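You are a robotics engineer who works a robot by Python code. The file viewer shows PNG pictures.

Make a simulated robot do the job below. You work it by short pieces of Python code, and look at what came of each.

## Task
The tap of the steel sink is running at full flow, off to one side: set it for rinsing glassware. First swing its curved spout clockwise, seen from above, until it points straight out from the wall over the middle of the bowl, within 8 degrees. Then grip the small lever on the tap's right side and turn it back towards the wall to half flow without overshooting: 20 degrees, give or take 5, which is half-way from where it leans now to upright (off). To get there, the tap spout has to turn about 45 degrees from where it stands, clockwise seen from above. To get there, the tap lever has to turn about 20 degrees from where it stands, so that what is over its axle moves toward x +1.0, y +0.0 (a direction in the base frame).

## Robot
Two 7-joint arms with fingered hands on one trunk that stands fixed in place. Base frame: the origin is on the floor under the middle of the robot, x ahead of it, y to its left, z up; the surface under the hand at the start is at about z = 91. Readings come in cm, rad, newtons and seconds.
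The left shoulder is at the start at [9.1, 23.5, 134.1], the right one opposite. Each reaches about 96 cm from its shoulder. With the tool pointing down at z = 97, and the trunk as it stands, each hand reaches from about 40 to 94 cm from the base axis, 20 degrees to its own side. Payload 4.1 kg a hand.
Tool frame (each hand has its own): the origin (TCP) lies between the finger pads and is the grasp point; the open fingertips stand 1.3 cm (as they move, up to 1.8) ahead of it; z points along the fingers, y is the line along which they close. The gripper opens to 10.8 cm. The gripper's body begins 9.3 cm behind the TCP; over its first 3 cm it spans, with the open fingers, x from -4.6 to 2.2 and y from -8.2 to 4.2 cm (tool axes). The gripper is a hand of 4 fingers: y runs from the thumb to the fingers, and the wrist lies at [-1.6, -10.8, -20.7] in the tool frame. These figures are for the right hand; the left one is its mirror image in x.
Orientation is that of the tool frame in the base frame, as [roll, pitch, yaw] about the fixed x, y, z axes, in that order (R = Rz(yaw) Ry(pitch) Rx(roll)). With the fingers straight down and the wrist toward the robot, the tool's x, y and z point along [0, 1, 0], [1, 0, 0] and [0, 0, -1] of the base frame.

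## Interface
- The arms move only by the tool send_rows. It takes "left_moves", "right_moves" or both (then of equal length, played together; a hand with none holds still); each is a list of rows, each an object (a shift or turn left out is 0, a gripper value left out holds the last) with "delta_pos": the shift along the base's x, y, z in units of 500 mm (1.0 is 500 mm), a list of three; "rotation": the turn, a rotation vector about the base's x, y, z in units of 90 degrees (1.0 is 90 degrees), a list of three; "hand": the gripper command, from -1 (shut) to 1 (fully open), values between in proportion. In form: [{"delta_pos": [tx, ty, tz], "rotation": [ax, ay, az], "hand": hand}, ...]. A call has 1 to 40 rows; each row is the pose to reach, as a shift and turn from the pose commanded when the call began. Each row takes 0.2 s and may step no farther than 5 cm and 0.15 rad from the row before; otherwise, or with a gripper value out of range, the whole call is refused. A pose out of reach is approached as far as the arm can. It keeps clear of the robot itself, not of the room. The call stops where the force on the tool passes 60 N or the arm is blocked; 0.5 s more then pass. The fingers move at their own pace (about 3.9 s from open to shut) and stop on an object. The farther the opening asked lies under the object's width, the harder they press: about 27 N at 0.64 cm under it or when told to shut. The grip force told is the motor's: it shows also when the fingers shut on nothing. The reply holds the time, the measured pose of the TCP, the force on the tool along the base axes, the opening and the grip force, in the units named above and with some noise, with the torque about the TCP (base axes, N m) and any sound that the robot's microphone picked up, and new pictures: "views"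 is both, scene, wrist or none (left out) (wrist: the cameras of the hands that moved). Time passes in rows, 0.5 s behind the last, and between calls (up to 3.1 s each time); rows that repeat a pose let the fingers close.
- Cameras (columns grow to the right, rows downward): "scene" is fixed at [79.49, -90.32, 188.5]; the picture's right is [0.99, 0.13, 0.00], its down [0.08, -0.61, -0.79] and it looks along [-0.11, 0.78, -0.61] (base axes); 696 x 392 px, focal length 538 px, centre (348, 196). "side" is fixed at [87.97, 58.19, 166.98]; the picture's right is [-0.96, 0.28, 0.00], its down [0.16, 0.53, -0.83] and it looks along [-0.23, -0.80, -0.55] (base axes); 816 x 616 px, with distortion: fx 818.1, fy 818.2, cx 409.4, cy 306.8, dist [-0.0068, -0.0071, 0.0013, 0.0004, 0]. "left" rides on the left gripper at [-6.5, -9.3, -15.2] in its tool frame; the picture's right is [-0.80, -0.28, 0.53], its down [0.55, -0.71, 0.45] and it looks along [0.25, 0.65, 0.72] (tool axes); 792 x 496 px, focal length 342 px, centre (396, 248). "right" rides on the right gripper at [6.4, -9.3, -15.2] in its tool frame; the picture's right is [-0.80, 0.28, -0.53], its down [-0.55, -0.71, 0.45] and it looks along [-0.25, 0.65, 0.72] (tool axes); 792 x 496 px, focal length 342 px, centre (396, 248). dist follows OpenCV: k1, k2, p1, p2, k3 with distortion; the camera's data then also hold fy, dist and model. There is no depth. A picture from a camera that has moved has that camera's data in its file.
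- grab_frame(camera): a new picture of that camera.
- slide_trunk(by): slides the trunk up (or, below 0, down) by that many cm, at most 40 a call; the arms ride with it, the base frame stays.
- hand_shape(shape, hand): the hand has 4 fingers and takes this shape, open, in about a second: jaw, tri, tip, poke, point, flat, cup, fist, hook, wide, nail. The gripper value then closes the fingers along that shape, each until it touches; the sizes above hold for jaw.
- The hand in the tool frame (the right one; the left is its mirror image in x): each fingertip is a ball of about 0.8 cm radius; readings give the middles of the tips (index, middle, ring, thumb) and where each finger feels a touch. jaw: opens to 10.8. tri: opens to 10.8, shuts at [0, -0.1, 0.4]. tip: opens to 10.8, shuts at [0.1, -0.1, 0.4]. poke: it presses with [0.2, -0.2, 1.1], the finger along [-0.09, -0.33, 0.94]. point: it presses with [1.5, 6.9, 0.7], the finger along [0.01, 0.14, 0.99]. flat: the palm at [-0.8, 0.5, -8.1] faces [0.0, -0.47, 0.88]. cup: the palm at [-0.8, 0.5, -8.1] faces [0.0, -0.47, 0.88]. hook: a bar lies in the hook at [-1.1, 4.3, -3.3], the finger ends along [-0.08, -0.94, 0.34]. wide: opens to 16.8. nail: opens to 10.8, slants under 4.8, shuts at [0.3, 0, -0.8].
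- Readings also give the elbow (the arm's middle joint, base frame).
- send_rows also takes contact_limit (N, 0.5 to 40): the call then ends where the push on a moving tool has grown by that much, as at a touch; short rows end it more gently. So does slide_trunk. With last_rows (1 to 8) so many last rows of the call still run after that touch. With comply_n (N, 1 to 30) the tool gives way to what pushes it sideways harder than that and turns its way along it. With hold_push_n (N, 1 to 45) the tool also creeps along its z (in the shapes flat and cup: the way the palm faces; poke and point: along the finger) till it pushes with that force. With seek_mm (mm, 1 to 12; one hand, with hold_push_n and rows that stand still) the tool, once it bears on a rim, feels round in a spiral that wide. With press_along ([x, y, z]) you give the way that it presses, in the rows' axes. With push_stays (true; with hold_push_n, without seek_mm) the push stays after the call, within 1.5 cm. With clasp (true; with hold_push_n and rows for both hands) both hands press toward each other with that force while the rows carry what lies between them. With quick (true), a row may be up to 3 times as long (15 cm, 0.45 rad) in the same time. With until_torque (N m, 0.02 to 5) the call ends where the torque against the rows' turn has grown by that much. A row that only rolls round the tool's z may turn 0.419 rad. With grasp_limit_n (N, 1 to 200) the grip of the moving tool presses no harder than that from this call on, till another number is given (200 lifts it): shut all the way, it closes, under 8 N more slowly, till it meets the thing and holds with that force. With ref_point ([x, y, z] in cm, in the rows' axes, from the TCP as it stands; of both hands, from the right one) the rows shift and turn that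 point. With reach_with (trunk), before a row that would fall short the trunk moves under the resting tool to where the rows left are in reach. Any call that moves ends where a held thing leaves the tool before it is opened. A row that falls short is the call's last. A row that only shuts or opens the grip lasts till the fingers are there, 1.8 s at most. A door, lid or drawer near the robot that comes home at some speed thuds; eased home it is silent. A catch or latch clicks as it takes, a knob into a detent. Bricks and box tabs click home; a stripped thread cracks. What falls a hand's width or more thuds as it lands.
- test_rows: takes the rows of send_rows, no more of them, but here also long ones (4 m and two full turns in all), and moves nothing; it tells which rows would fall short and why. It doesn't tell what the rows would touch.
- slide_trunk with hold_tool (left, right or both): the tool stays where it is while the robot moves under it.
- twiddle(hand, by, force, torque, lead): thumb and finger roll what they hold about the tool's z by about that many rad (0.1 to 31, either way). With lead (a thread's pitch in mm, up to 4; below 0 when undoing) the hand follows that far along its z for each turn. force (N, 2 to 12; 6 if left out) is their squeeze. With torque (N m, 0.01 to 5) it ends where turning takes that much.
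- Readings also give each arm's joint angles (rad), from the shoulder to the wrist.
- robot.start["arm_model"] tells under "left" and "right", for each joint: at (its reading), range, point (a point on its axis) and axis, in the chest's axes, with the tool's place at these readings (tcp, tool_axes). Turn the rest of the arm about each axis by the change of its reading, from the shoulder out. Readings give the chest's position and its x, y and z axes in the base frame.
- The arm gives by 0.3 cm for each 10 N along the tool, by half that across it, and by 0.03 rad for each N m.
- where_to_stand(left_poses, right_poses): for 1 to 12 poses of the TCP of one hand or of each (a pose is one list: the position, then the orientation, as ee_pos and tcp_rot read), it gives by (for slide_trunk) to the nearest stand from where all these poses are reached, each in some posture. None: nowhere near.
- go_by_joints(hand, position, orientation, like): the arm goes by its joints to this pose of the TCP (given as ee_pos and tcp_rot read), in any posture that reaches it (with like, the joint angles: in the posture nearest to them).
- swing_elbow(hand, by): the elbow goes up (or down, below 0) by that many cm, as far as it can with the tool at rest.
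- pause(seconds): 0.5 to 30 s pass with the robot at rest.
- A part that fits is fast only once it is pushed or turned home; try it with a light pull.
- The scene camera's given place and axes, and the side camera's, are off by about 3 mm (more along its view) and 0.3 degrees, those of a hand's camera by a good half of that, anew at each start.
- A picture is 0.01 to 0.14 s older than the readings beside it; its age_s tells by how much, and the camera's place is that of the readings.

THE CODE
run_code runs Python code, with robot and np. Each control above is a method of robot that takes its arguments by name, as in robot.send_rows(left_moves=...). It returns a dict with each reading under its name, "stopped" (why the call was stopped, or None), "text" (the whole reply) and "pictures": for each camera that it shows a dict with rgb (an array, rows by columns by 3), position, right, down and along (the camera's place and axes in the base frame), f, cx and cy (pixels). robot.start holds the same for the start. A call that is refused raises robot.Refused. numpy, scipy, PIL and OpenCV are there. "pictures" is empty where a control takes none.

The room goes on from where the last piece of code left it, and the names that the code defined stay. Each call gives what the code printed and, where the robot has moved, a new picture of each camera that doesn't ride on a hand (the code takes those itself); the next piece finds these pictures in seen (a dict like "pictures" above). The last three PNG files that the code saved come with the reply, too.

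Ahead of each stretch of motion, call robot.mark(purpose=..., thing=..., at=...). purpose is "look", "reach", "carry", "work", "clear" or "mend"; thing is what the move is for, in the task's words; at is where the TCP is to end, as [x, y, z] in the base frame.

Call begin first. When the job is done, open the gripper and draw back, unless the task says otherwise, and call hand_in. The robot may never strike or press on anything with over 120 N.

Request:
begin()

```text
The code runs in /workdir/runs/start0.
clock: 0.0
left_ee_pos: [64.63, 22.3, 130.13]
left_tcp_rot: [-3.141, 0.0, 1.569]
left_force: [-0.7, 0.0, -0.1]
left_wrist_torque: [0.0, 0.0, 0.01]
left_finger_gap: 10.76
left_grip_force: 0.0
left_shape: jaw
left_fingertips: [[-0.86, 6.08, 0.44], [0.99, 6.13, 0.42], [2.68, 6.17, -0.01], [0.67, -6.08, 0.17]]
left_joint angles: [1.276, 1.103, -0.757, 2.086, 1.171, -1.669, 1.143]
left_elbow: [36.88, 49.89, 136.29]
right_ee_pos: [51.51, -24.56, 131.59]
right_tcp_rot: [-3.141, 0.0, 1.571]
right_force: [1.0, 0.0, 0.0]
right_wrist_torque: [0.01, -0.01, 0.01]
right_finger_gap: 10.77
right_grip_force: 0.1
right_shape: jaw
right_fingertips: [[0.87, 6.15, 0.4], [-1.02, 6.15, 0.34], [-2.89, 6.19, 0.06], [-0.69, -6.1, 0.21]]
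right_joint angles: [1.339, 1.389, -0.672, 2.073, -1.705, 1.625, -2.162]
right_elbow: [28.18, -55.32, 141.97]
trunk travel left (down, up): [-83.3, 10.7]
chest position: [0.53, -0.08, 132.59]
chest axes: [[1.0, -0.0004, -0.004], [0.0004, 1.0, 0.0003], [0.004, -0.0003, 1.0]]
at 0 s; pictures: scene, side
```

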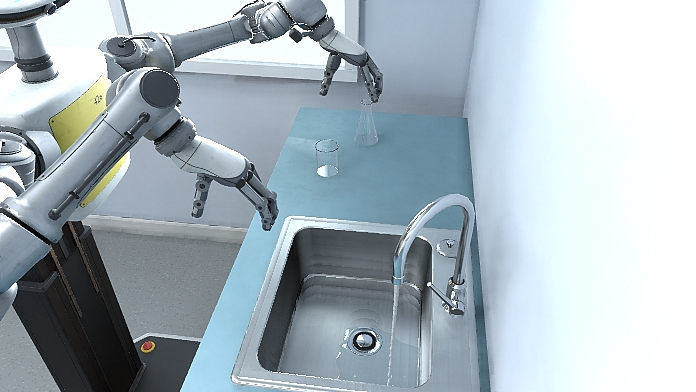

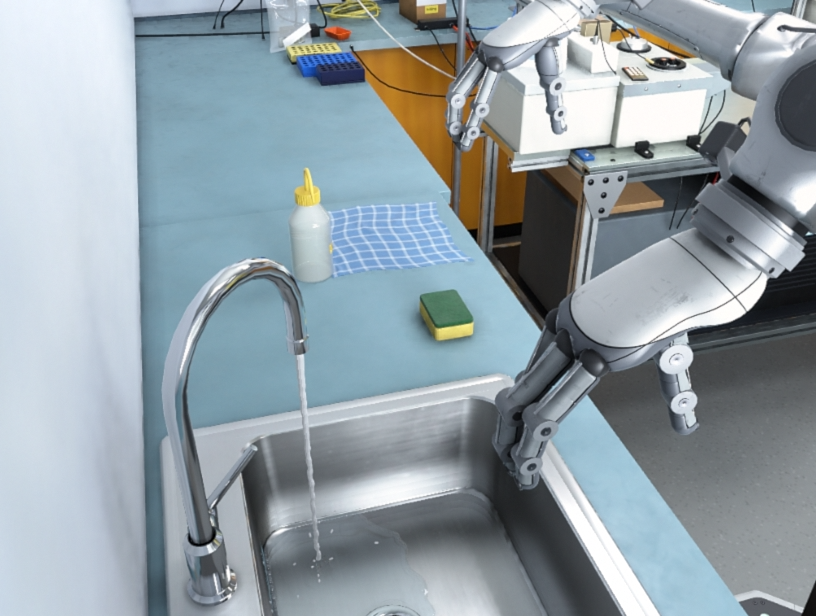

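```python
import cv2, os
from PIL import Image
print(robot.start.keys())
P0={}
for c in ['scene','side','left','right']:
    r=robot.grab_frame(camera=c)
    p=r['pictures'][c]
    P0[c]=p
    print(c,{k:(v if k!='rgb' else v.shape) for k,v in p.items()})
def crop(p,box,s,name,grid=20):
    im=p['rgb'] if isinstance(p,dict) else p
    x0,y0,x1,y1=box
    a=np.ascontiguousarray(im[y0:y1,x0:x1])
    a=cv2.resize(a,None,fx=s,fy=s,interpolation=cv2.INTER_CUBIC)
    if grid:
        for x in range((x0//grid+1)*grid,x1,grid):
            X=int((x-x0+0.5)*s); cv2.line(a,(X,0),(X,8),(255,0,0),1); cv2.putText(a,str(x),(X-12,20),cv2.FONT_HERSHEY_SIMPLEX,0.4,(255,0,0),1)
        for y in range((y0//grid+1)*grid,y1,grid):
            Y=int((y-y0+0.5)*s); cv2.line(a,(0,Y),(8,Y),(255,0,0),1); cv2.putText(a,str(y),(10,Y+4),cv2.FONT_HERSHEY_SIMPLEX,0.4,(255,0,0),1)
    Image.fromarray(a).save(name)
    return a
crop(P0['scene'],(370,180,500,330),7,'a.png',10)
crop(P0['side'],(140,240,340,616),3,'b.png')
Image.fromarray(np.vstack([P0['left']['rgb'],P0['right']['rgb']])).save('c.png')
print(robot.start['arm_model'])
```

```text
dict_keys(['stopped', 'text', 'clock', 'left_ee_pos', 'left_tcp_rot', 'left_force', 'left_wrist_torque', 'left_finger_gap', 'left_grip_force', 'left_shape', 'left_fingertips', 'left_joint angles', 'left_elbow', 'right_ee_pos', 'right_tcp_rot', 'right_force', 'right_wrist_torque', 'right_finger_gap', 'right_grip_force', 'right_shape', 'right_fingertips', 'right_joint angles', 'right_elbow', 'trunk travel left (down, up)', 'chest position', 'chest axes', 'pictures', 'arm_model'])
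scene {'position': array([ 79.49, -90.32, 188.5 ]), 'right': array([0.991 , 0.1338, 0.    ]), 'down': array([ 0.0821, -0.6081, -0.7896]), 'along': array([-0.1056,  0.7825, -0.6136]), 'f': 538.5, 'cx': 348.0, 'cy': 196.0, 'age_s': 0.028, 'rgb': (392, 696, 3)}
side {'position': array([ 87.97,  58.19, 166.98]), 'right': array([-0.9598,  0.2806,  0.    ]), 'down': array([ 0.1552,  0.5307, -0.8332]), 'along': array([-0.2338, -0.7998, -0.5529]), 'f': 818.1, 'cx': 409.4, 'cy': 306.8, 'fy': 818.2, 'dist': array([-0.0068, -0.0071,  0.0013,  0.0004,  0.    ]), 'model': 'radial', 'age_s': 0.039, 'rgb': (616, 816, 3)}
left {'position': array([ 55.38,  15.7 , 145.33]), 'right': array([-0.2843, -0.7972, -0.5326]), 'down': array([-0.7062,  0.5499, -0.4461]), 'along': array([ 0.6485,  0.2494, -0.7192]), 'f': 342.4, 'cx': 396.0, 'cy': 248.0, 'age_s': 0.046, 'rgb': (496, 792, 3)}
right {'position': array([ 42.35, -18.35, 146.99]), 'right': array([ 0.2822, -0.7978,  0.5328]), 'down': array([-0.7063, -0.5486, -0.4474]), 'along': array([ 0.6492, -0.2501, -0.7183]), 'f': 342.4, 'cx': 396.0, 'cy': 248.0, 'age_s': 0.041, 'rgb': (496, 792, 3)}
{'left': {'at': [1.27549, 1.10392, -0.75782, 2.08514, 1.17112, -1.66766, 1.14371], 'range': [[-1.15192, 2.96706], [-0.40143, 2.56563], [-2.56563, 2.56563], [0.03491, 2.51327], [-2.86234, 2.86234], [-2.00713, 2.00713], [-3.00197, 3.00197]], 'point': [[6.47, 16.6, 0.05], [8.55, 23.51, 1.53], [16.17, 32.09, 1.79], [36.12, 50.18, 3.61], [41.84, 41.7, 7.72], [52.58, 24.06, 18.66], [55.92, 24.05, 14.29]], 'axis': [[0.0012, -0.9554, -0.2953], [0.2875, -0.2825, 0.9152], [-0.6638, -0.7476, -0.0222], [0.3039, -0.2424, -0.9214], [-0.2684, 0.9061, -0.3269], [-0.7238, -0.4137, -0.5523], [-0.6067, 0.0003, 0.7949]], 'slides': [False, False, False, False, False, False, False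], 'tcp': [63.53, 22.43, -1.97], 'tool_axes': [[0.0006, 1.0, 0.0001], [1.0, -0.0006, 0.0061], [0.0061, 0.0001, -1.0]]}, 'right': {'at': [1.33919, 1.38946, -0.67143, 2.07345, -1.70606, 1.62543, -2.16211], 'range': [[-1.15192, 2.96706], [-0.40143, 2.56563], [-2.56563, 2.56563], [0.03491, 2.51327], [-2.86234, 2.86234], [-2.00713, 2.00713], [-3.00197, 3.00197]], 'point': [[6.47, -16.53, 0.06], [8.59, -23.39, 1.67], [13.75, -33.48, 3.54], [28.07, -55.55, 9.55], [34.72, -48.52, 14.82], [39.61, -26.28, 20.1], [42.95, -26.28, 15.73]], 'axis': [[-0.0012, -0.9553, 0.2958], [-0.2258, -0.2879, -0.9307], [0.45, -0.8781, 0.1624], [-0.536, -0.1201, 0.8357], [0.4092, 0.8289, 0.3815], [-0.6594, 0.5576, -0.5042], [0.6073, -0.0001, -0.7945]], 'slides': [False, False, False, False, False, False, False], 'tcp': [50.57, -24.66, -0.52], 'tool_axes': [[0.0003, 1.0, 0.0001], [1.0, -0.0003, 0.0069], [0.0069, 0.0001, -1.0]]}}
at 0 s; pictures: a.png, b.png, c.png
```

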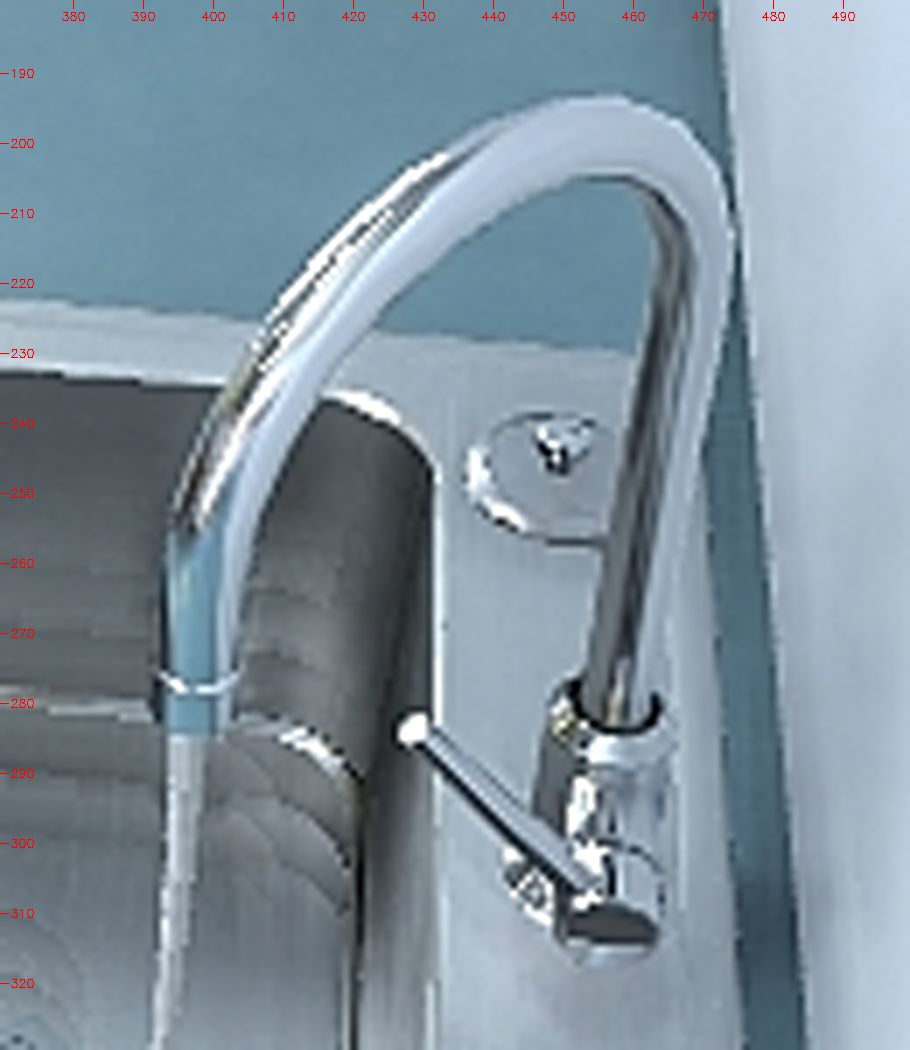

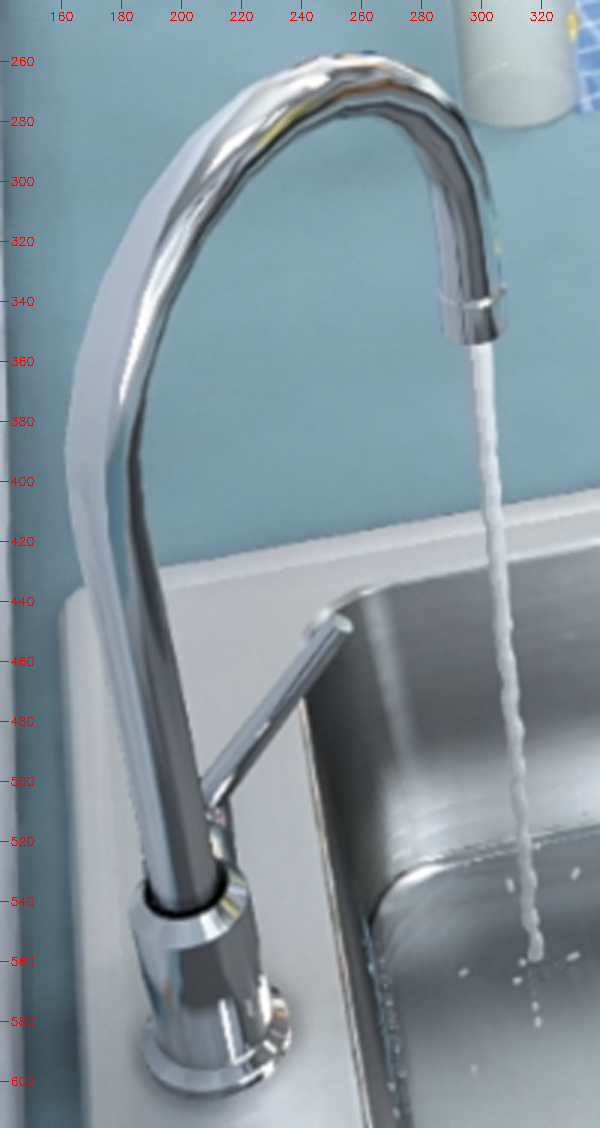

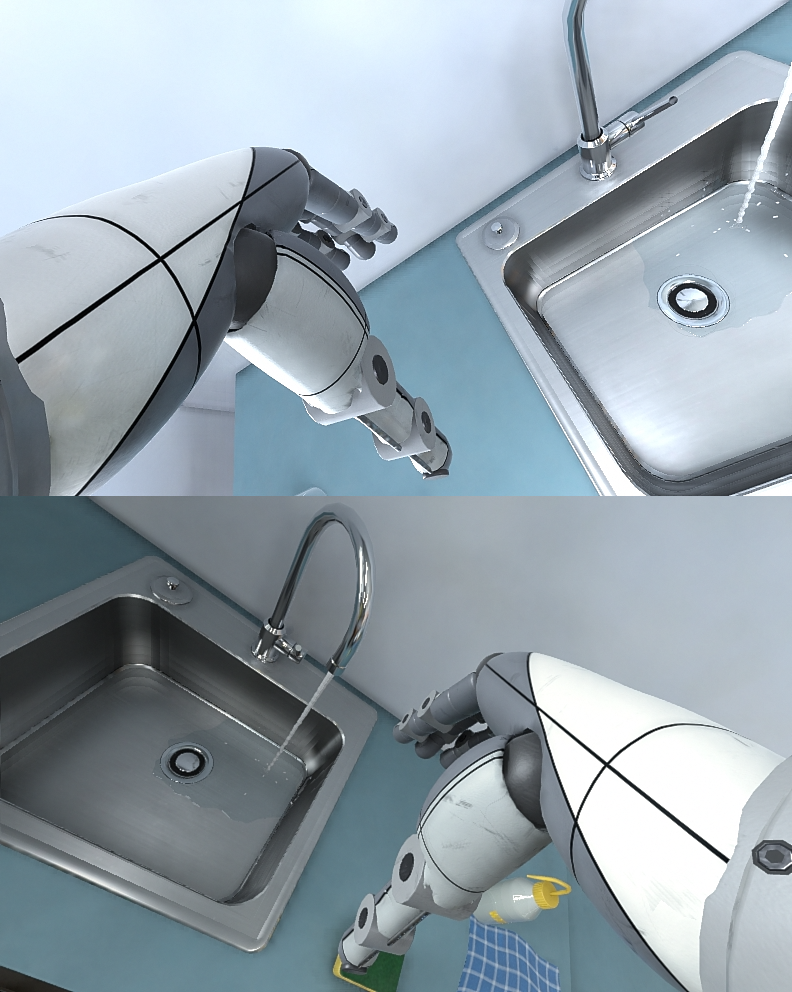

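```python
crop(P0['left'],(555,70,705,200),7,'a.png',10)
crop(P0['right'],(235,0,395,190),6,'b.png',10)
crop(P0['side'],(170,430,290,616),6,'c.png',10)
```

```text
at 0 s; pictures: a.png, b.png, c.png
```

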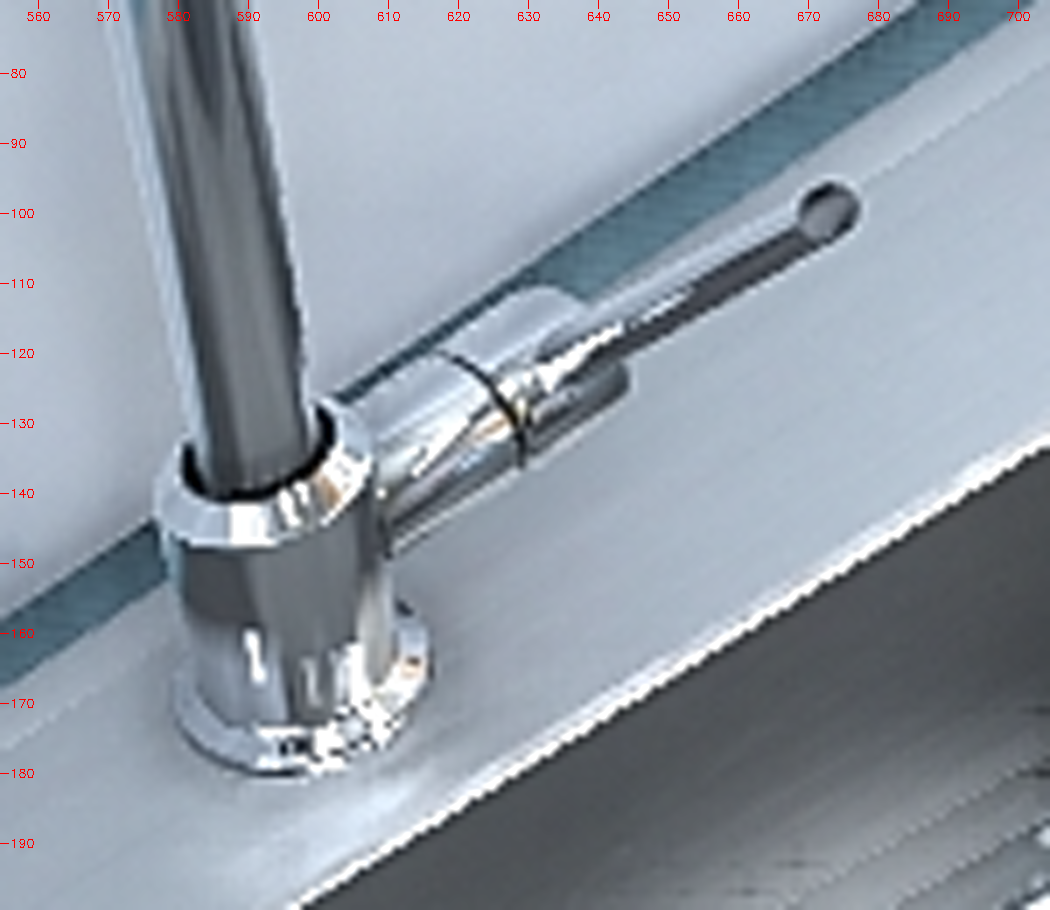

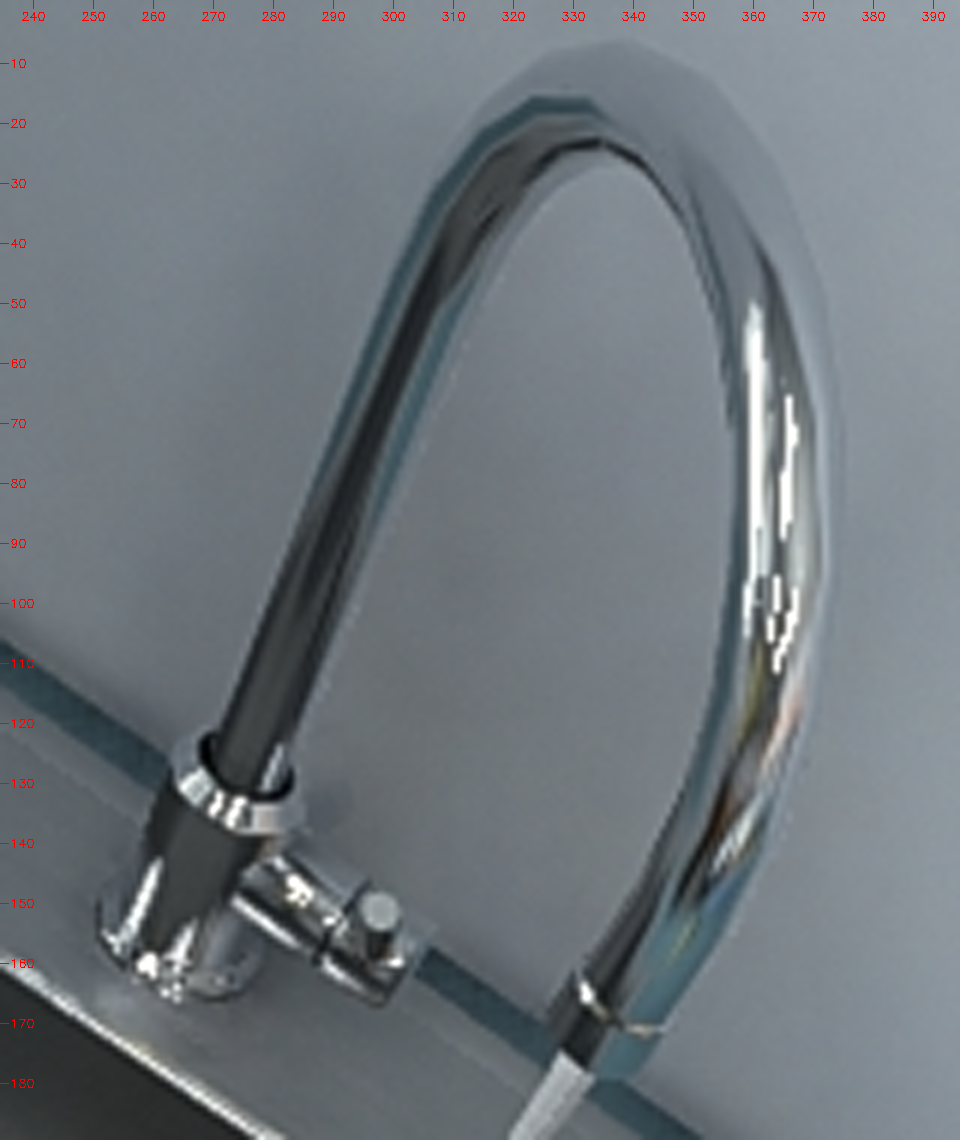

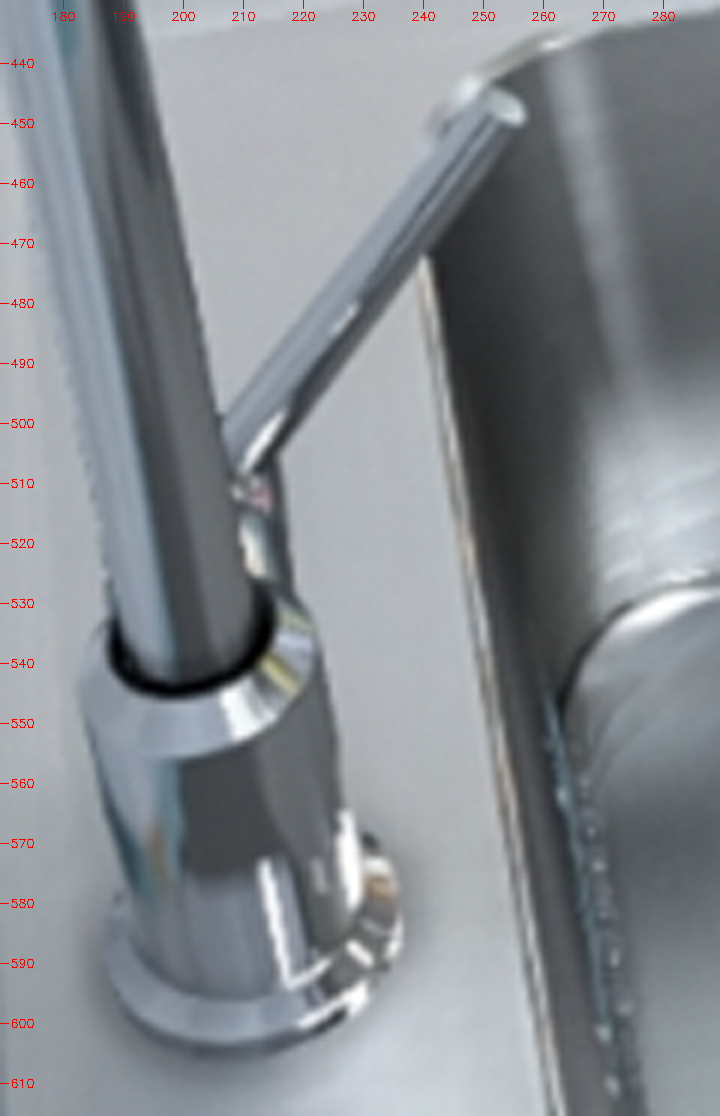

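```python
from scipy.optimize import least_squares
from scipy.spatial.transform import Rotation as Rot
np.set_printoptions(precision=2,suppress=True,linewidth=150)
def proj(p,X):
    X=np.atleast_2d(np.array(X,float))-np.array(p['position'])
    x=X@p['right'];y=X@p['down'];z=X@p['along']
    x=x/z;y=y/z
    if 'dist' in p:
        k1,k2,p1,p2,k3=p['dist'];r2=x*x+y*y;k=1+k1*r2+k2*r2*r2+k3*r2**3
        x,y=x*k+2*p1*x*y+p2*(r2+2*x*x),y*k+p1*(r2+2*y*y)+2*p2*x*y
    return np.c_[p['cx']+p['f']*x,p['cy']+p.get('fy',p['f'])*y]
def ray(p,uv):
    x=(uv[0]-p['cx'])/p['f'];y=(uv[1]-p['cy'])/p.get('fy',p['f'])
    if 'dist' in p:
        x,y=cv2.undistortPoints(np.array([[[x,y]]],float),np.eye(3),np.array(p['dist'])).ravel()
    d=x*p['right']+y*p['down']+p['along'];return d/np.linalg.norm(d)
def onplane(p,uv,ax,val):
    d=ray(p,uv);o=np.array(p['position']);return o+d*(val-o[ax])/d[ax]
def tri(obs,P=None):
    P=P or P0
    f=lambda X:np.concatenate([proj(P[c],X)[0]-np.array(uv) for c,uv in obs.items()])
    r=least_squares(f,[85,-5,105]);return r.x,r.fun
feat={
'levtip':dict(scene=(428.6,283.7),side=(254,447.3),left=(673,99.6),right=(297.7,151.5)),
'collar':dict(scene=(457.2,280.3),side=(201.3,535.5),left=(591.3,133.5),right=(275.5,126.7)),
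'base':dict(side=(211.7,586),left=(597.5,166.5),right=(264.5,155)),
'nozzle':dict(scene=(397.2,281.5),side=(298,349),right=(334,173)),
'nozring':dict(scene=(397.8,275),side=(297,336.5),right=(338,165.5)),
'drain':dict(scene=(365,341),left=(692,300),right=(187,764-496)),
'plug':dict(scene=(450,242),left=(498,229),right=(172,582-496)),
}
for k,v in feat.items(): print(k,*tri(v))
# sink / wall edge directions
for c,uvs in dict(scene=[(468,118),(490,390),(287,217),(232,378)],side=[(162,437),(169,612),(510,376),(657,612)],left=[(457,240),(740,52)],right=[(147,557-496),(378,712-496),(258,952-496)]).items():
    print(c,[onplane(P0[c],uv,2,91.3) for uv in uvs])
```

```text
levtip [ 85.85 -10.83 104.56] [ 0.08  0.26 -1.71 -4.   -1.18  3.89 -0.07  0.93]
collar [92.7  -4.16 99.64] [ 0.79 -0.06 -1.39 -2.69 -1.08  3.48 -0.61  1.14]
base [92.77 -4.18 91.38] [-1.77 -2.42 -1.38  3.31 -0.79  1.35]
nozzle [ 79.23 -17.51 111.51] [-0.2  -0.29 -1.34 -1.04 -1.77  1.01]
nozring [ 79.2  -17.44 113.26] [-0.42 -0.37 -1.16 -0.73 -1.28  0.82]
drain [72.09 -4.46 74.49] [-0.78  0.26 -0.09  0.58  0.68 -0.78]
plug [91.79 14.58 93.96] [-0.24  0.07 -0.3  -0.41 -0.21  0.3 ]
scene [array([99.61, 84.99, 91.3 ]), array([ 99.55, -25.52,  91.3 ]), array([47.11, 21.85, 91.3 ]), array([ 47.33, -29.81,  91.3 ])]
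side [array([ 96.96, -30.17,  91.3 ]), array([97.31, -1.77, 91.3 ]), array([ 46.85, -29.28,  91.3 ]), array([47.09, 12.9 , 91.3 ])]
left [array([96.68, 22.06, 91.3 ]), array([ 96.87, -31.16,  91.3 ])]
right [array([95.99, 22.36, 91.3 ]), array([ 97.71, -30.75,  91.3 ]), array([ 47.27, -30.45,  91.3 ])]
at 0 s; pictures: none, as the robot has not moved
```

```python
cams=['scene','side','left','right']
def adj(p,d):
    q=dict(p);B=np.c_[p['right'],p['down'],p['along']]
    B2=B@Rot.from_rotvec(np.radians(d[3:6])).as_matrix()
    q['position']=np.array(p['position'])+B@d[:3];q['right'],q['down'],q['along']=B2.T
    return q
names=list(feat)
def res(v):
    r=[]
    X={n:v[24+3*i:27+3*i] for i,n in enumerate(names)}
    for i,c in enumerate(cams):
        d=v[6*i:6*i+6];q=adj(P0[c],d);s=1 if i<2 else 0.7
        r+=list(d/(np.array([.3,.3,.5,.3,.3,.3])*s))
        for n in names:
            if c in feat[n]: r+=list((proj(q,X[n])[0]-feat[n][c])/(0.5 if n in('levtip','collar') else 1.0 if n in('base','nozzle','nozring') else 2.5))
    r+=list((X['base']-X['collar'])[:2]/0.02)+list((X['nozzle']-X['nozring'])[:2]/0.02)
    return np.array(r)
v0=np.r_[np.zeros(24),np.concatenate([tri(feat[n])[0] for n in names])]
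s=least_squares(res,v0);D={c:s.x[6*i:6*i+6] for i,c in enumerate(cams)}
print(D,s.cost);X={n:s.x[24+3*i:27+3*i] for i,n in enumerate(names)};print(X)
PA={c:adj(P0[c],D[c]) for c in cams}
AX=X['collar'][:2].copy();dv=X['nozzle'][:2]-AX;RS=np.linalg.norm(dv);a0=np.degrees(np.arctan2(-dv[1],-dv[0]));print(AX,RS,a0)
def spout(a,zc=116.5,n=25):
    e=-np.array([np.cos(np.radians(a)),np.sin(np.radians(a)),0]);o=np.r_[AX,0];Z=np.array([0,0,1.])
    pts=[o+Z*z for z in np.linspace(99.6,zc,12)]
    pts+=[o+e*(RS/2)*(1-np.cos(t))+Z*(zc+RS/2*np.sin(t)) for t in np.linspace(0,np.pi,n)]
    pts+=[o+e*RS+Z*z for z in np.linspace(zc,111.5,5)]
    return np.array(pts)
def over(p,box,s,pts,grid=20):
    a=crop(p,box,s,'/tmp/t.png',grid)
    for uv in proj(p,pts):
        cv2.circle(a,(int((uv[0]-box[0]+.5)*s),int((uv[1]-box[1]+.5)*s)),2,(255,0,0),-1)
    return a
def hcat(ims,name):
    h=max(i.shape[0] for i in ims)
    Image.fromarray(np.hstack([np.pad(i,((0,h-i.shape[0]),(0,4),(0,0))) for i in ims])).save(name)
pts=spout(a0)
hcat([over(PA['scene'],(370,180,500,330),5,pts),over(PA['side'],(140,240,340,616),2,pts),over(PA['right'],(235,0,395,190),4,pts)],'a.png')
```

```text
{'scene': array([-0.04, -0.06, -0.13,  0.07,  0.06, -0.03]), 'side': array([-0.08, -0.11,  0.24,  0.22, -0.12, -0.  ]), 'left': array([-0.01,  0.11,  0.23, -0.08, -0.07,  0.09]), 'right': array([ 0.04, -0.02, -0.04,  0.01, -0.03, -0.02])} 3.276909418554345
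{'levtip': array([ 85.89, -10.73, 104.76]), 'collar': array([92.7 , -4.16, 99.96]), 'base': array([92.7 , -4.16, 91.85]), 'nozzle': array([ 79.29, -17.6 , 111.87]), 'nozring': array([ 79.28, -17.6 , 113.59]), 'drain': array([72.16, -4.24, 74.27]), 'plug': array([91.88, 14.78, 93.82])}
[92.7  -4.16] 18.984665418122855 45.05057564042716
at 0 s; pictures: t.png, a.png
```

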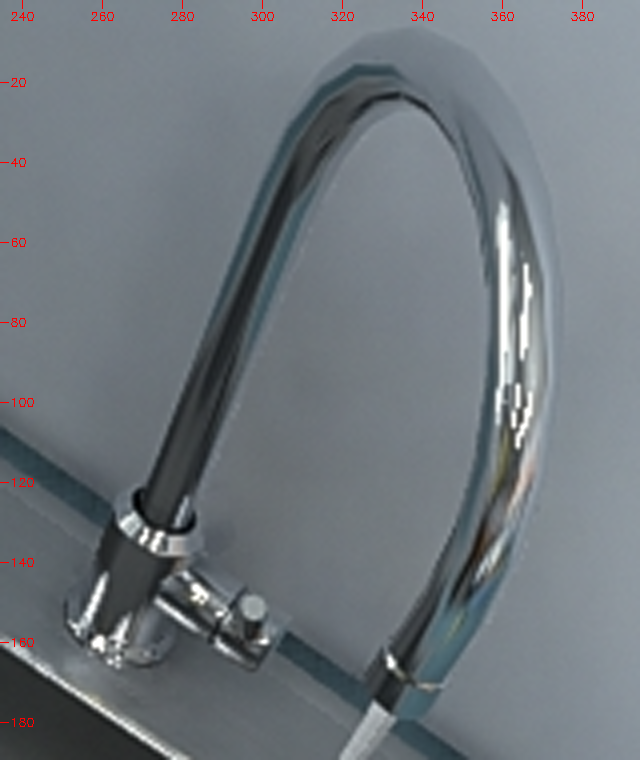

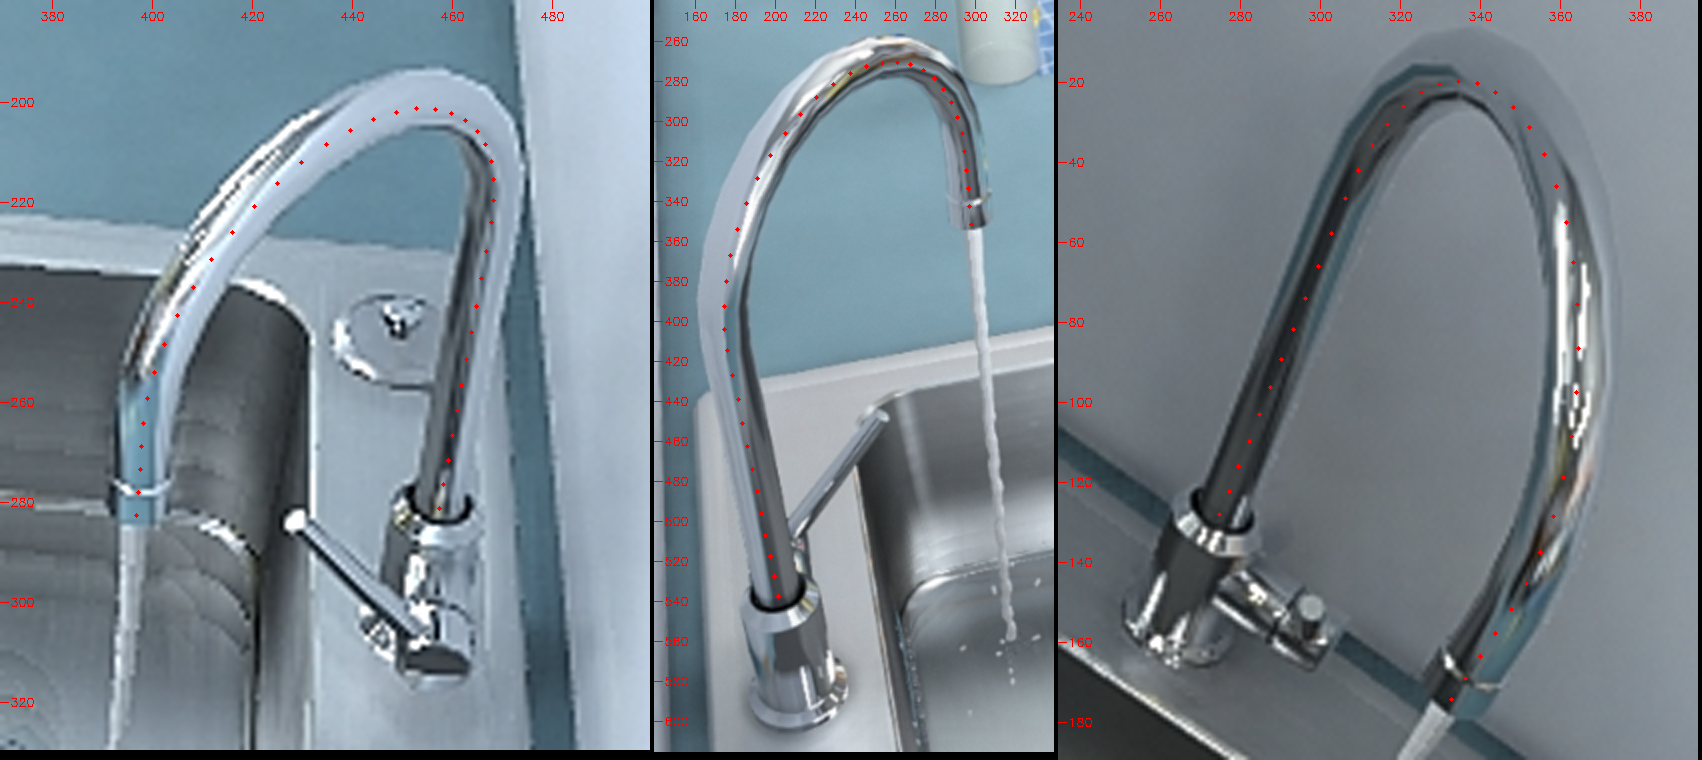

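```python
ZC=117.3
def crop(p,box,s,name=None,grid=20):
    im=p['rgb'] if isinstance(p,dict) else p
    x0,y0,x1,y1=box
    a=cv2.resize(np.ascontiguousarray(im[y0:y1,x0:x1]),None,fx=s,fy=s,interpolation=cv2.INTER_CUBIC)
    if grid:
        for x in range((x0//grid+1)*grid,x1,grid):
            X_=int((x-x0+0.5)*s); cv2.line(a,(X_,0),(X_,8),(255,0,0),1); cv2.putText(a,str(x),(X_-12,20),cv2.FONT_HERSHEY_SIMPLEX,0.4,(255,0,0),1)
        for y in range((y0//grid+1)*grid,y1,grid):
            Y=int((y-y0+0.5)*s); cv2.line(a,(0,Y),(8,Y),(255,0,0),1); cv2.putText(a,str(y),(10,Y+4),cv2.FONT_HERSHEY_SIMPLEX,0.4,(255,0,0),1)
    if name and not name.startswith('/tmp'): Image.fromarray(a).save(name)
    return a
print('lever root',tri(dict(scene=(453,305.5),side=(210.5,505),left=(633,121.5)),PA))
AXL=np.array([92.7,-10.73,96.64]);LL=10.6
def uvec(t): t=np.radians(t);return np.array([-np.sin(t),0,np.cos(t)])
def tvec(t): t=np.radians(t);return np.array([np.cos(t),0,np.sin(t)])
def lever(t): return np.array([AXL+uvec(t)*l for l in np.linspace(0,LL,11)])
pts=np.vstack([lever(40),[AXL+uvec(t)*LL for t in (25,20,15,0)]])
hcat([over(PA['scene'],(415,260,475,325),9,pts,10),over(PA['side'],(170,410,290,560),4,pts,10),over(PA['left'],(590,50,700,160),5,pts,10)],'a.png')
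Z=np.array([0,0,1.])
def spose(a,beta=25,gam=20):
    e=-np.array([np.cos(np.radians(a)),np.sin(np.radians(a)),0]);b=np.radians(beta)
    c=np.r_[AX,ZC]+e*RS/2+RS/2*(np.cos(b)*e+np.sin(b)*Z)
    x=np.cos(b)*Z-np.sin(b)*e;z=-(np.cos(b)*e+np.sin(b)*Z)
    z=Rot.from_rotvec(x*np.radians(gam)).apply(z)
    return c,Rot.from_matrix(np.c_[x,np.cross(z,x),z])
def lpose(t,phi=50,l=8.6):
    u=uvec(t);y=tvec(t);f=np.radians(phi);z=-u*np.cos(f)+np.array([0,1,0])*np.sin(f)
    return AXL+u*l,Rot.from_matrix(np.c_[np.cross(y,z),y,z])
cmd=[np.array(robot.start['right_ee_pos']),Rot.from_euler('xyz',robot.start['right_tcp_rot'])]
def rows(path):
    out=[]
    for q in path:
        r=dict(delta_pos=((q[0]-cmd[0])/50).tolist(),rotation=((q[1]*cmd[1].inv()).as_rotvec()/(np.pi/2)).tolist())
        if len(q)>2 and q[2] is not None: r['hand']=float(q[2])
        out.append(r)
    return out
def back(p,d): return (p[0]-p[1].apply([0,0,d]),p[1])
seq=[back(spose(45),5),spose(45),spose(30),spose(15),spose(0),back(spose(0),5),back(lpose(40),6),lpose(40),lpose(20),back(lpose(20),8)]
for q in seq: print(q[0],'wrist',q[0]+q[1].apply([-1.6,-10.8,-20.7]),'cam',q[0]+q[1].apply([6.4,-9.3,-15.2]))
print(robot.test_rows(right_moves=rows(seq))['text'])
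```

```text
lever root (array([91.6 , -9.88, 98.15]), array([-0.9 , -0.95, -0.63,  0.94,  0.97, -0.62]))
[ 78.1  -21.18 123.3 ] wrist [ 60.62 -34.32 131.63] cam [ 66.32 -27.96 136.48]
[ 79.9  -16.96 121.31] wrist [ 62.42 -30.1  129.64] cam [ 68.12 -23.73 134.49]
[ 77.03 -13.21 121.31] wrist [ 56.74 -21.38 129.64] cam [ 63.89 -16.71 134.49]
[ 75.22  -8.85 121.31] wrist [ 53.51 -11.49 129.64] cam [ 61.63  -8.82 134.49]
[ 74.6   -4.16 121.31] wrist [ 52.95  -1.09 129.64] cam [ 61.48  -0.62 134.49]
[ 70.34  -5.87 123.3 ] wrist [ 48.69  -2.8  131.63] cam [ 57.22  -2.33 136.48]
[ 84.69 -15.33 106.18] wrist [ 68.65 -32.21 108.49] cam [ 68.14 -22.86 111.44]
[ 87.17 -10.73 103.23] wrist [ 71.13 -27.62 105.54] cam [ 70.62 -18.26 108.49]
[ 89.76 -10.73 104.72] wrist [ 75.48 -27.62 112.38] cam [ 76.   -18.26 115.33]
[ 88.   -16.86 109.55] wrist [ 73.72 -33.74 117.21] cam [ 74.24 -24.39 120.16]
every row is in reach
right fingertips at the last pose, as now bent (base frame): [[93.5, -16.1, 112.2], [94.1, -17.3, 110.8], [94.5, -18.8, 109.8], [82.5, -17.3, 107.0]]
at 0 s; pictures: scene, side, a.png
```

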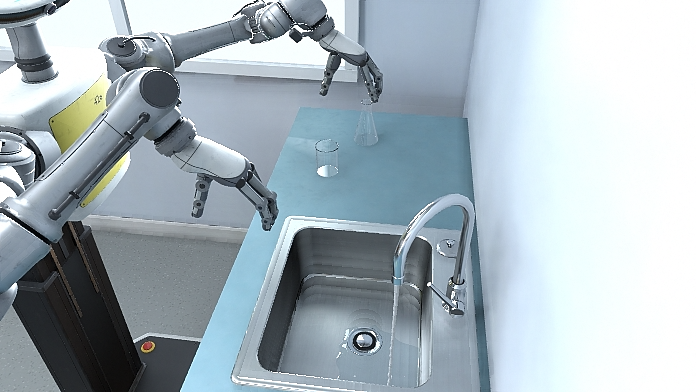

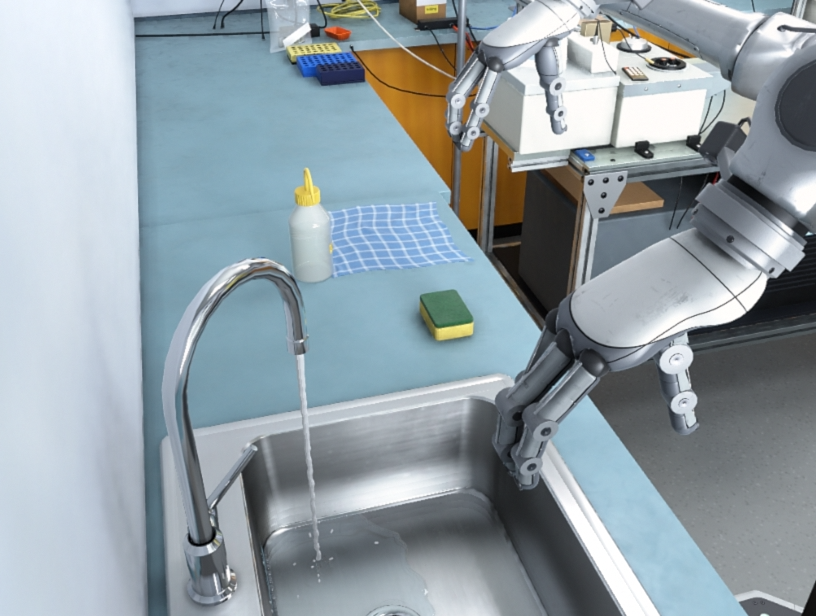

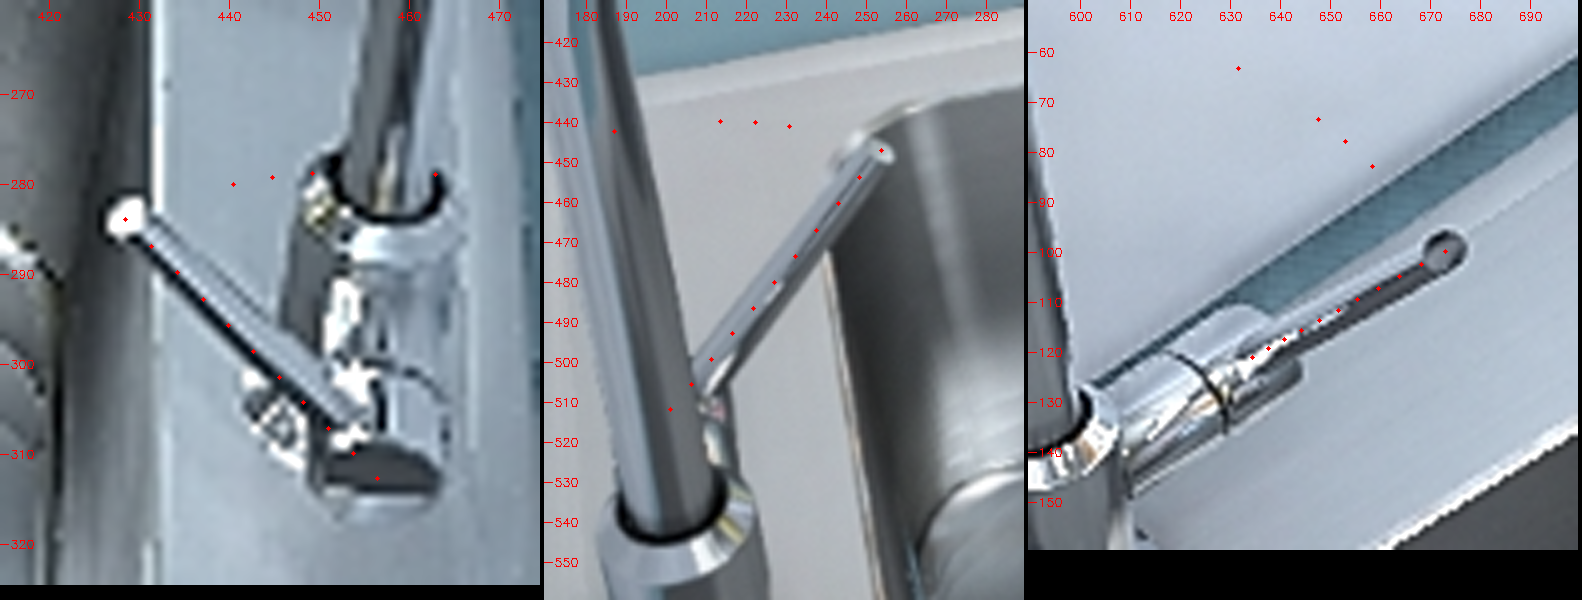

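```python
from scipy.spatial.transform import Slerp
def ease(s): return s*s*(3-2*s)
def bez(cp,s):
    cp=[np.array(c,float) for c in cp]
    while len(cp)>1: cp=[a*(1-s)+b*s for a,b in zip(cp[:-1],cp[1:])]
    return cp[0]
def g(cm): return cm/10.8*2-1
def show(r):
    print({k:r[k] for k in r if k.startswith('right') or k in('stopped','clock','chest position','left_ee_pos')})
def go(path,**kw):
    r=robot.send_rows(right_moves=rows(path),**kw)
    if r['stopped'] is None and not kw.get('comply_n'): cmd[0],cmd[1]=np.array(path[-1][0]),path[-1][1]
    else: cmd[0],cmd[1]=np.array(r['right_ee_pos']),Rot.from_euler('xyz',r['right_tcp_rot'])
    print(r['text']);return r
def steps(path):
    ps=[cmd]+list(path)
    return max(np.linalg.norm(b[0]-a[0]) for a,b in zip(ps,ps[1:])),max((b[1]*a[1].inv()).magnitude() for a,b in zip(ps,ps[1:]))
G=spose(45)
N=18;sl=Slerp([0,1],Rot.concatenate([cmd[1],G[1]]))
path=[]
for i in range(1,N+1):
    s=i/N
    path.append((bez([cmd[0],back(G,11)[0],G[0]],ease(s)),sl(ease(min(1,s/0.85))),g(10.8-(10.8-6.5)*min(1,s/0.8))))
print(steps(path))
S=spout(45,ZC,80)
for q in path[8:]:
    h=(q[2]+1)/2*5.4+0.8
    tips=q[0]+q[1].apply([[.9,h,.4],[-1,h,.4],[-2.8,h,0],[-.5,-h,.2]])
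    print(q[0],np.linalg.norm(tips[:,None]-S[None],axis=2).min(1)-1.95)
t=robot.test_rows(right_moves=rows(path))['text'];print(t)
assert t.startswith('every row')
cl=min((np.linalg.norm((q[0]+q[1].apply([[.9,(q[2]+1)*2.7+.8,.4],[-2.8,(q[2]+1)*2.7+.8,0],[-.5,-(q[2]+1)*2.7-.8,.2]]))[:,None]-S[None],axis=2).min()-1.95) for q in path)
assert cl>1.5
robot.mark(purpose='reach',thing='tap spout',at=G[0].tolist())
r=go(path,views='wrist')
Image.fromarray(r['pictures']['right']['rgb']).save('a.png');P1=r['pictures']['right']
```

```text
(np.float64(2.949061587500456), 0.12496146209838278)
[ 70.82 -23.5  126.07] [ 7.67  8.39  9.56 13.4 ]
[ 73.04 -22.8  125.22] [ 6.1   6.7   7.78 10.71]
[ 74.93 -21.96 124.42] [4.82 5.26 6.2  8.3 ]
[ 76.47 -21.04 123.68] [3.8  4.08 4.85 6.22]
[ 77.68 -20.07 123.01] [3.02 3.16 3.74 4.51]
[ 78.58 -19.13 122.44] [2.45 2.5  2.87 3.22]
[ 79.2  -18.27 121.97] [2.16 2.16 2.33 2.47]
[ 79.61 -17.58 121.61] [2.08 2.07 2.1  2.17]
[ 79.83 -17.12 121.39] [2.08 2.08 1.99 2.11]
[ 79.9  -16.96 121.31] [2.1  2.09 1.97 2.11]
every row is in reach
right fingertips at the last pose, as now bent (base frame): [[85.7, -19.2, 121.2], [85.2, -19.8, 119.5], [84.5, -20.7, 118.0], [74.3, -14.4, 121.6]]
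clock: 4.5
left_ee_pos: [64.5, 22.39, 130.19]
left_tcp_rot: [-3.139, 0.0, 1.57]
left_force: [-0.9, 0.3, 0.3]
left_wrist_torque: [0.01, -0.02, 0.0]
left_finger_gap: 10.76
left_grip_force: 0.1
left_shape: jaw
left_fingertips: [[-0.86, 6.08, 0.44], [0.99, 6.13, 0.42], [2.68, 6.17, -0.01], [0.67, -6.08, 0.17]]
left_joint angles: [1.276, 1.105, -0.756, 2.087, 1.173, -1.67, 1.145]
left_elbow: [36.6, 50.15, 136.28]
right_ee_pos: [79.91, -17.08, 121.43]
right_tcp_rot: [-2.794, -1.131, 0.786]
right_force: [0.6, 0.2, -0.7]
right_wrist_torque: [0.01, 0.01, 0.02]
right_finger_gap: 6.56
right_grip_force: 0.0
right_shape: jaw
right_fingertips: [[0.83, 3.99, 0.43], [-0.94, 4.0, 0.39], [-2.6, 4.11, -0.01], [-0.48, -4.01, 0.29]]
right_joint angles: [0.904, 0.929, -0.578, 1.457, -2.009, 0.693, -1.627]
right_elbow: [35.26, -49.23, 123.02]
right joints allow a turn about the tool's z of: [2.094, -0.349]
trunk travel left (down, up): [-83.3, 10.7]
chest position: [0.54, -0.0, 132.53]
chest axes: [[1.0, 0.0, -0.0046], [0.0, 1.0, 0.0001], [0.0046, -0.0001, 1.0]]
at 5 s; pictures: scene, side, a.png
```

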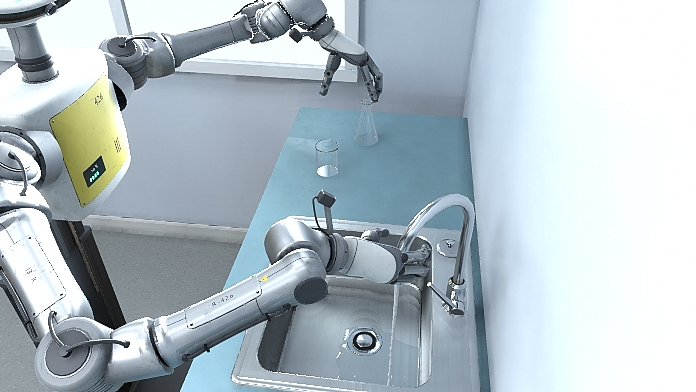

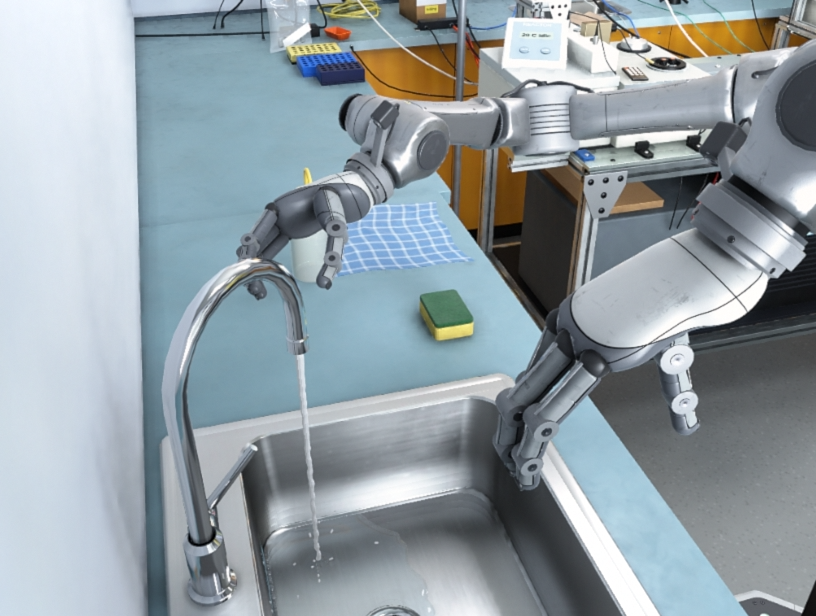

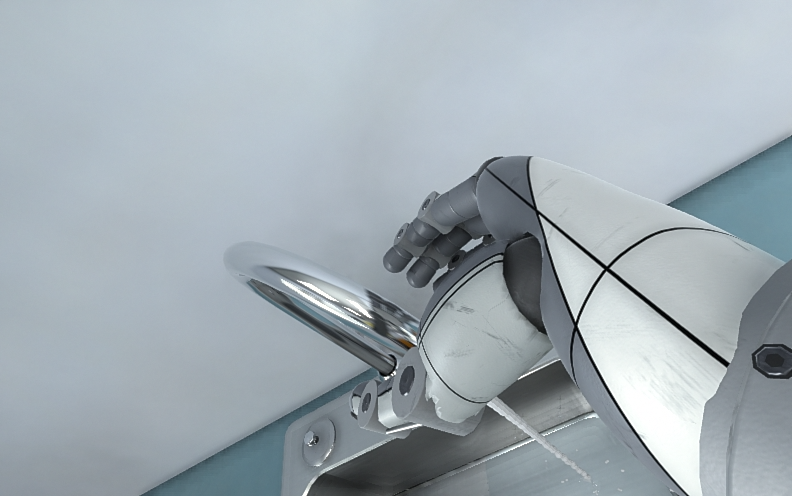

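```python
r=go([(G[0],G[1],-1)],grasp_limit_n=12,views='both')
P=r['pictures']
hcat([over(adj(P['right'],D['right']),(200,160,520,460),3,spout(45,ZC)),over(adj(P['side'],D['side']),(200,160,380,380),4,spout(45,ZC))],'a.png')
```

```text
clock: 8.0
left_ee_pos: [64.48, 22.35, 130.2]
left_tcp_rot: [-3.139, -0.001, 1.569]
left_force: [0.1, -0.3, -0.4]
left_mean force: [-0.08, 0.04, 0.0]
left_wrist_torque: [0.01, -0.02, -0.03]
left_finger_gap: 10.76
left_grip_force: 0.1
left_shape: jaw
left_fingertips: [[-0.86, 6.08, 0.44], [0.99, 6.13, 0.42], [2.68, 6.17, -0.01], [0.67, -6.08, 0.17]]
left_joint angles: [1.276, 1.105, -0.756, 2.087, 1.173, -1.669, 1.145]
left_elbow: [36.6, 50.15, 136.28]
right_ee_pos: [79.78, -17.16, 121.38]
right_tcp_rot: [-2.802, -1.132, 0.796]
right_force: [-0.7, 0.0, 0.1]
right_mean force: [-0.48, -0.15, -0.08]
right_wrist_torque: [-0.07, -0.03, 0.02]
right_finger_gap: 1.82
right_grip_force: 12.1
right_shape: jaw
right_fingertips: [[0.83, 1.55, 0.24], [-0.97, 1.42, 0.53], [-2.61, 1.34, -0.02], [-0.05, -1.82, 0.24]]
right_touch: [[0.83, 1.02, 0.5], [-0.97, 0.97, 0.58], [-2.67, 0.77, 0.31], [0.0, -1.31, 0.55]]
right_joint angles: [0.904, 0.93, -0.578, 1.456, -2.007, 0.691, -1.628]
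right_elbow: [35.14, -48.78, 122.7]
right joints allow a turn about the tool's z of: [2.094, -0.349]
trunk travel left (down, up): [-83.3, 10.7]
chest position: [0.5, -0.02, 132.53]
chest axes: [[1.0, 0.0, -0.0043], [0.0, 1.0, 0.0003], [0.0043, -0.0003, 1.0]]
Traceback (most recent call last):
  File "code7", line 3, in <module>
    hcat([over(adj(P['right'],D['right']),(200,160,520,460),3,spout(45,ZC)),over(adj(P['side'],D['side']),(200,160,380,380),4,spout(45,ZC))],'a.png')
                                                                                     ~^^^^^^^^
KeyError: 'side'
at 8 s; pictures: scene, side
```

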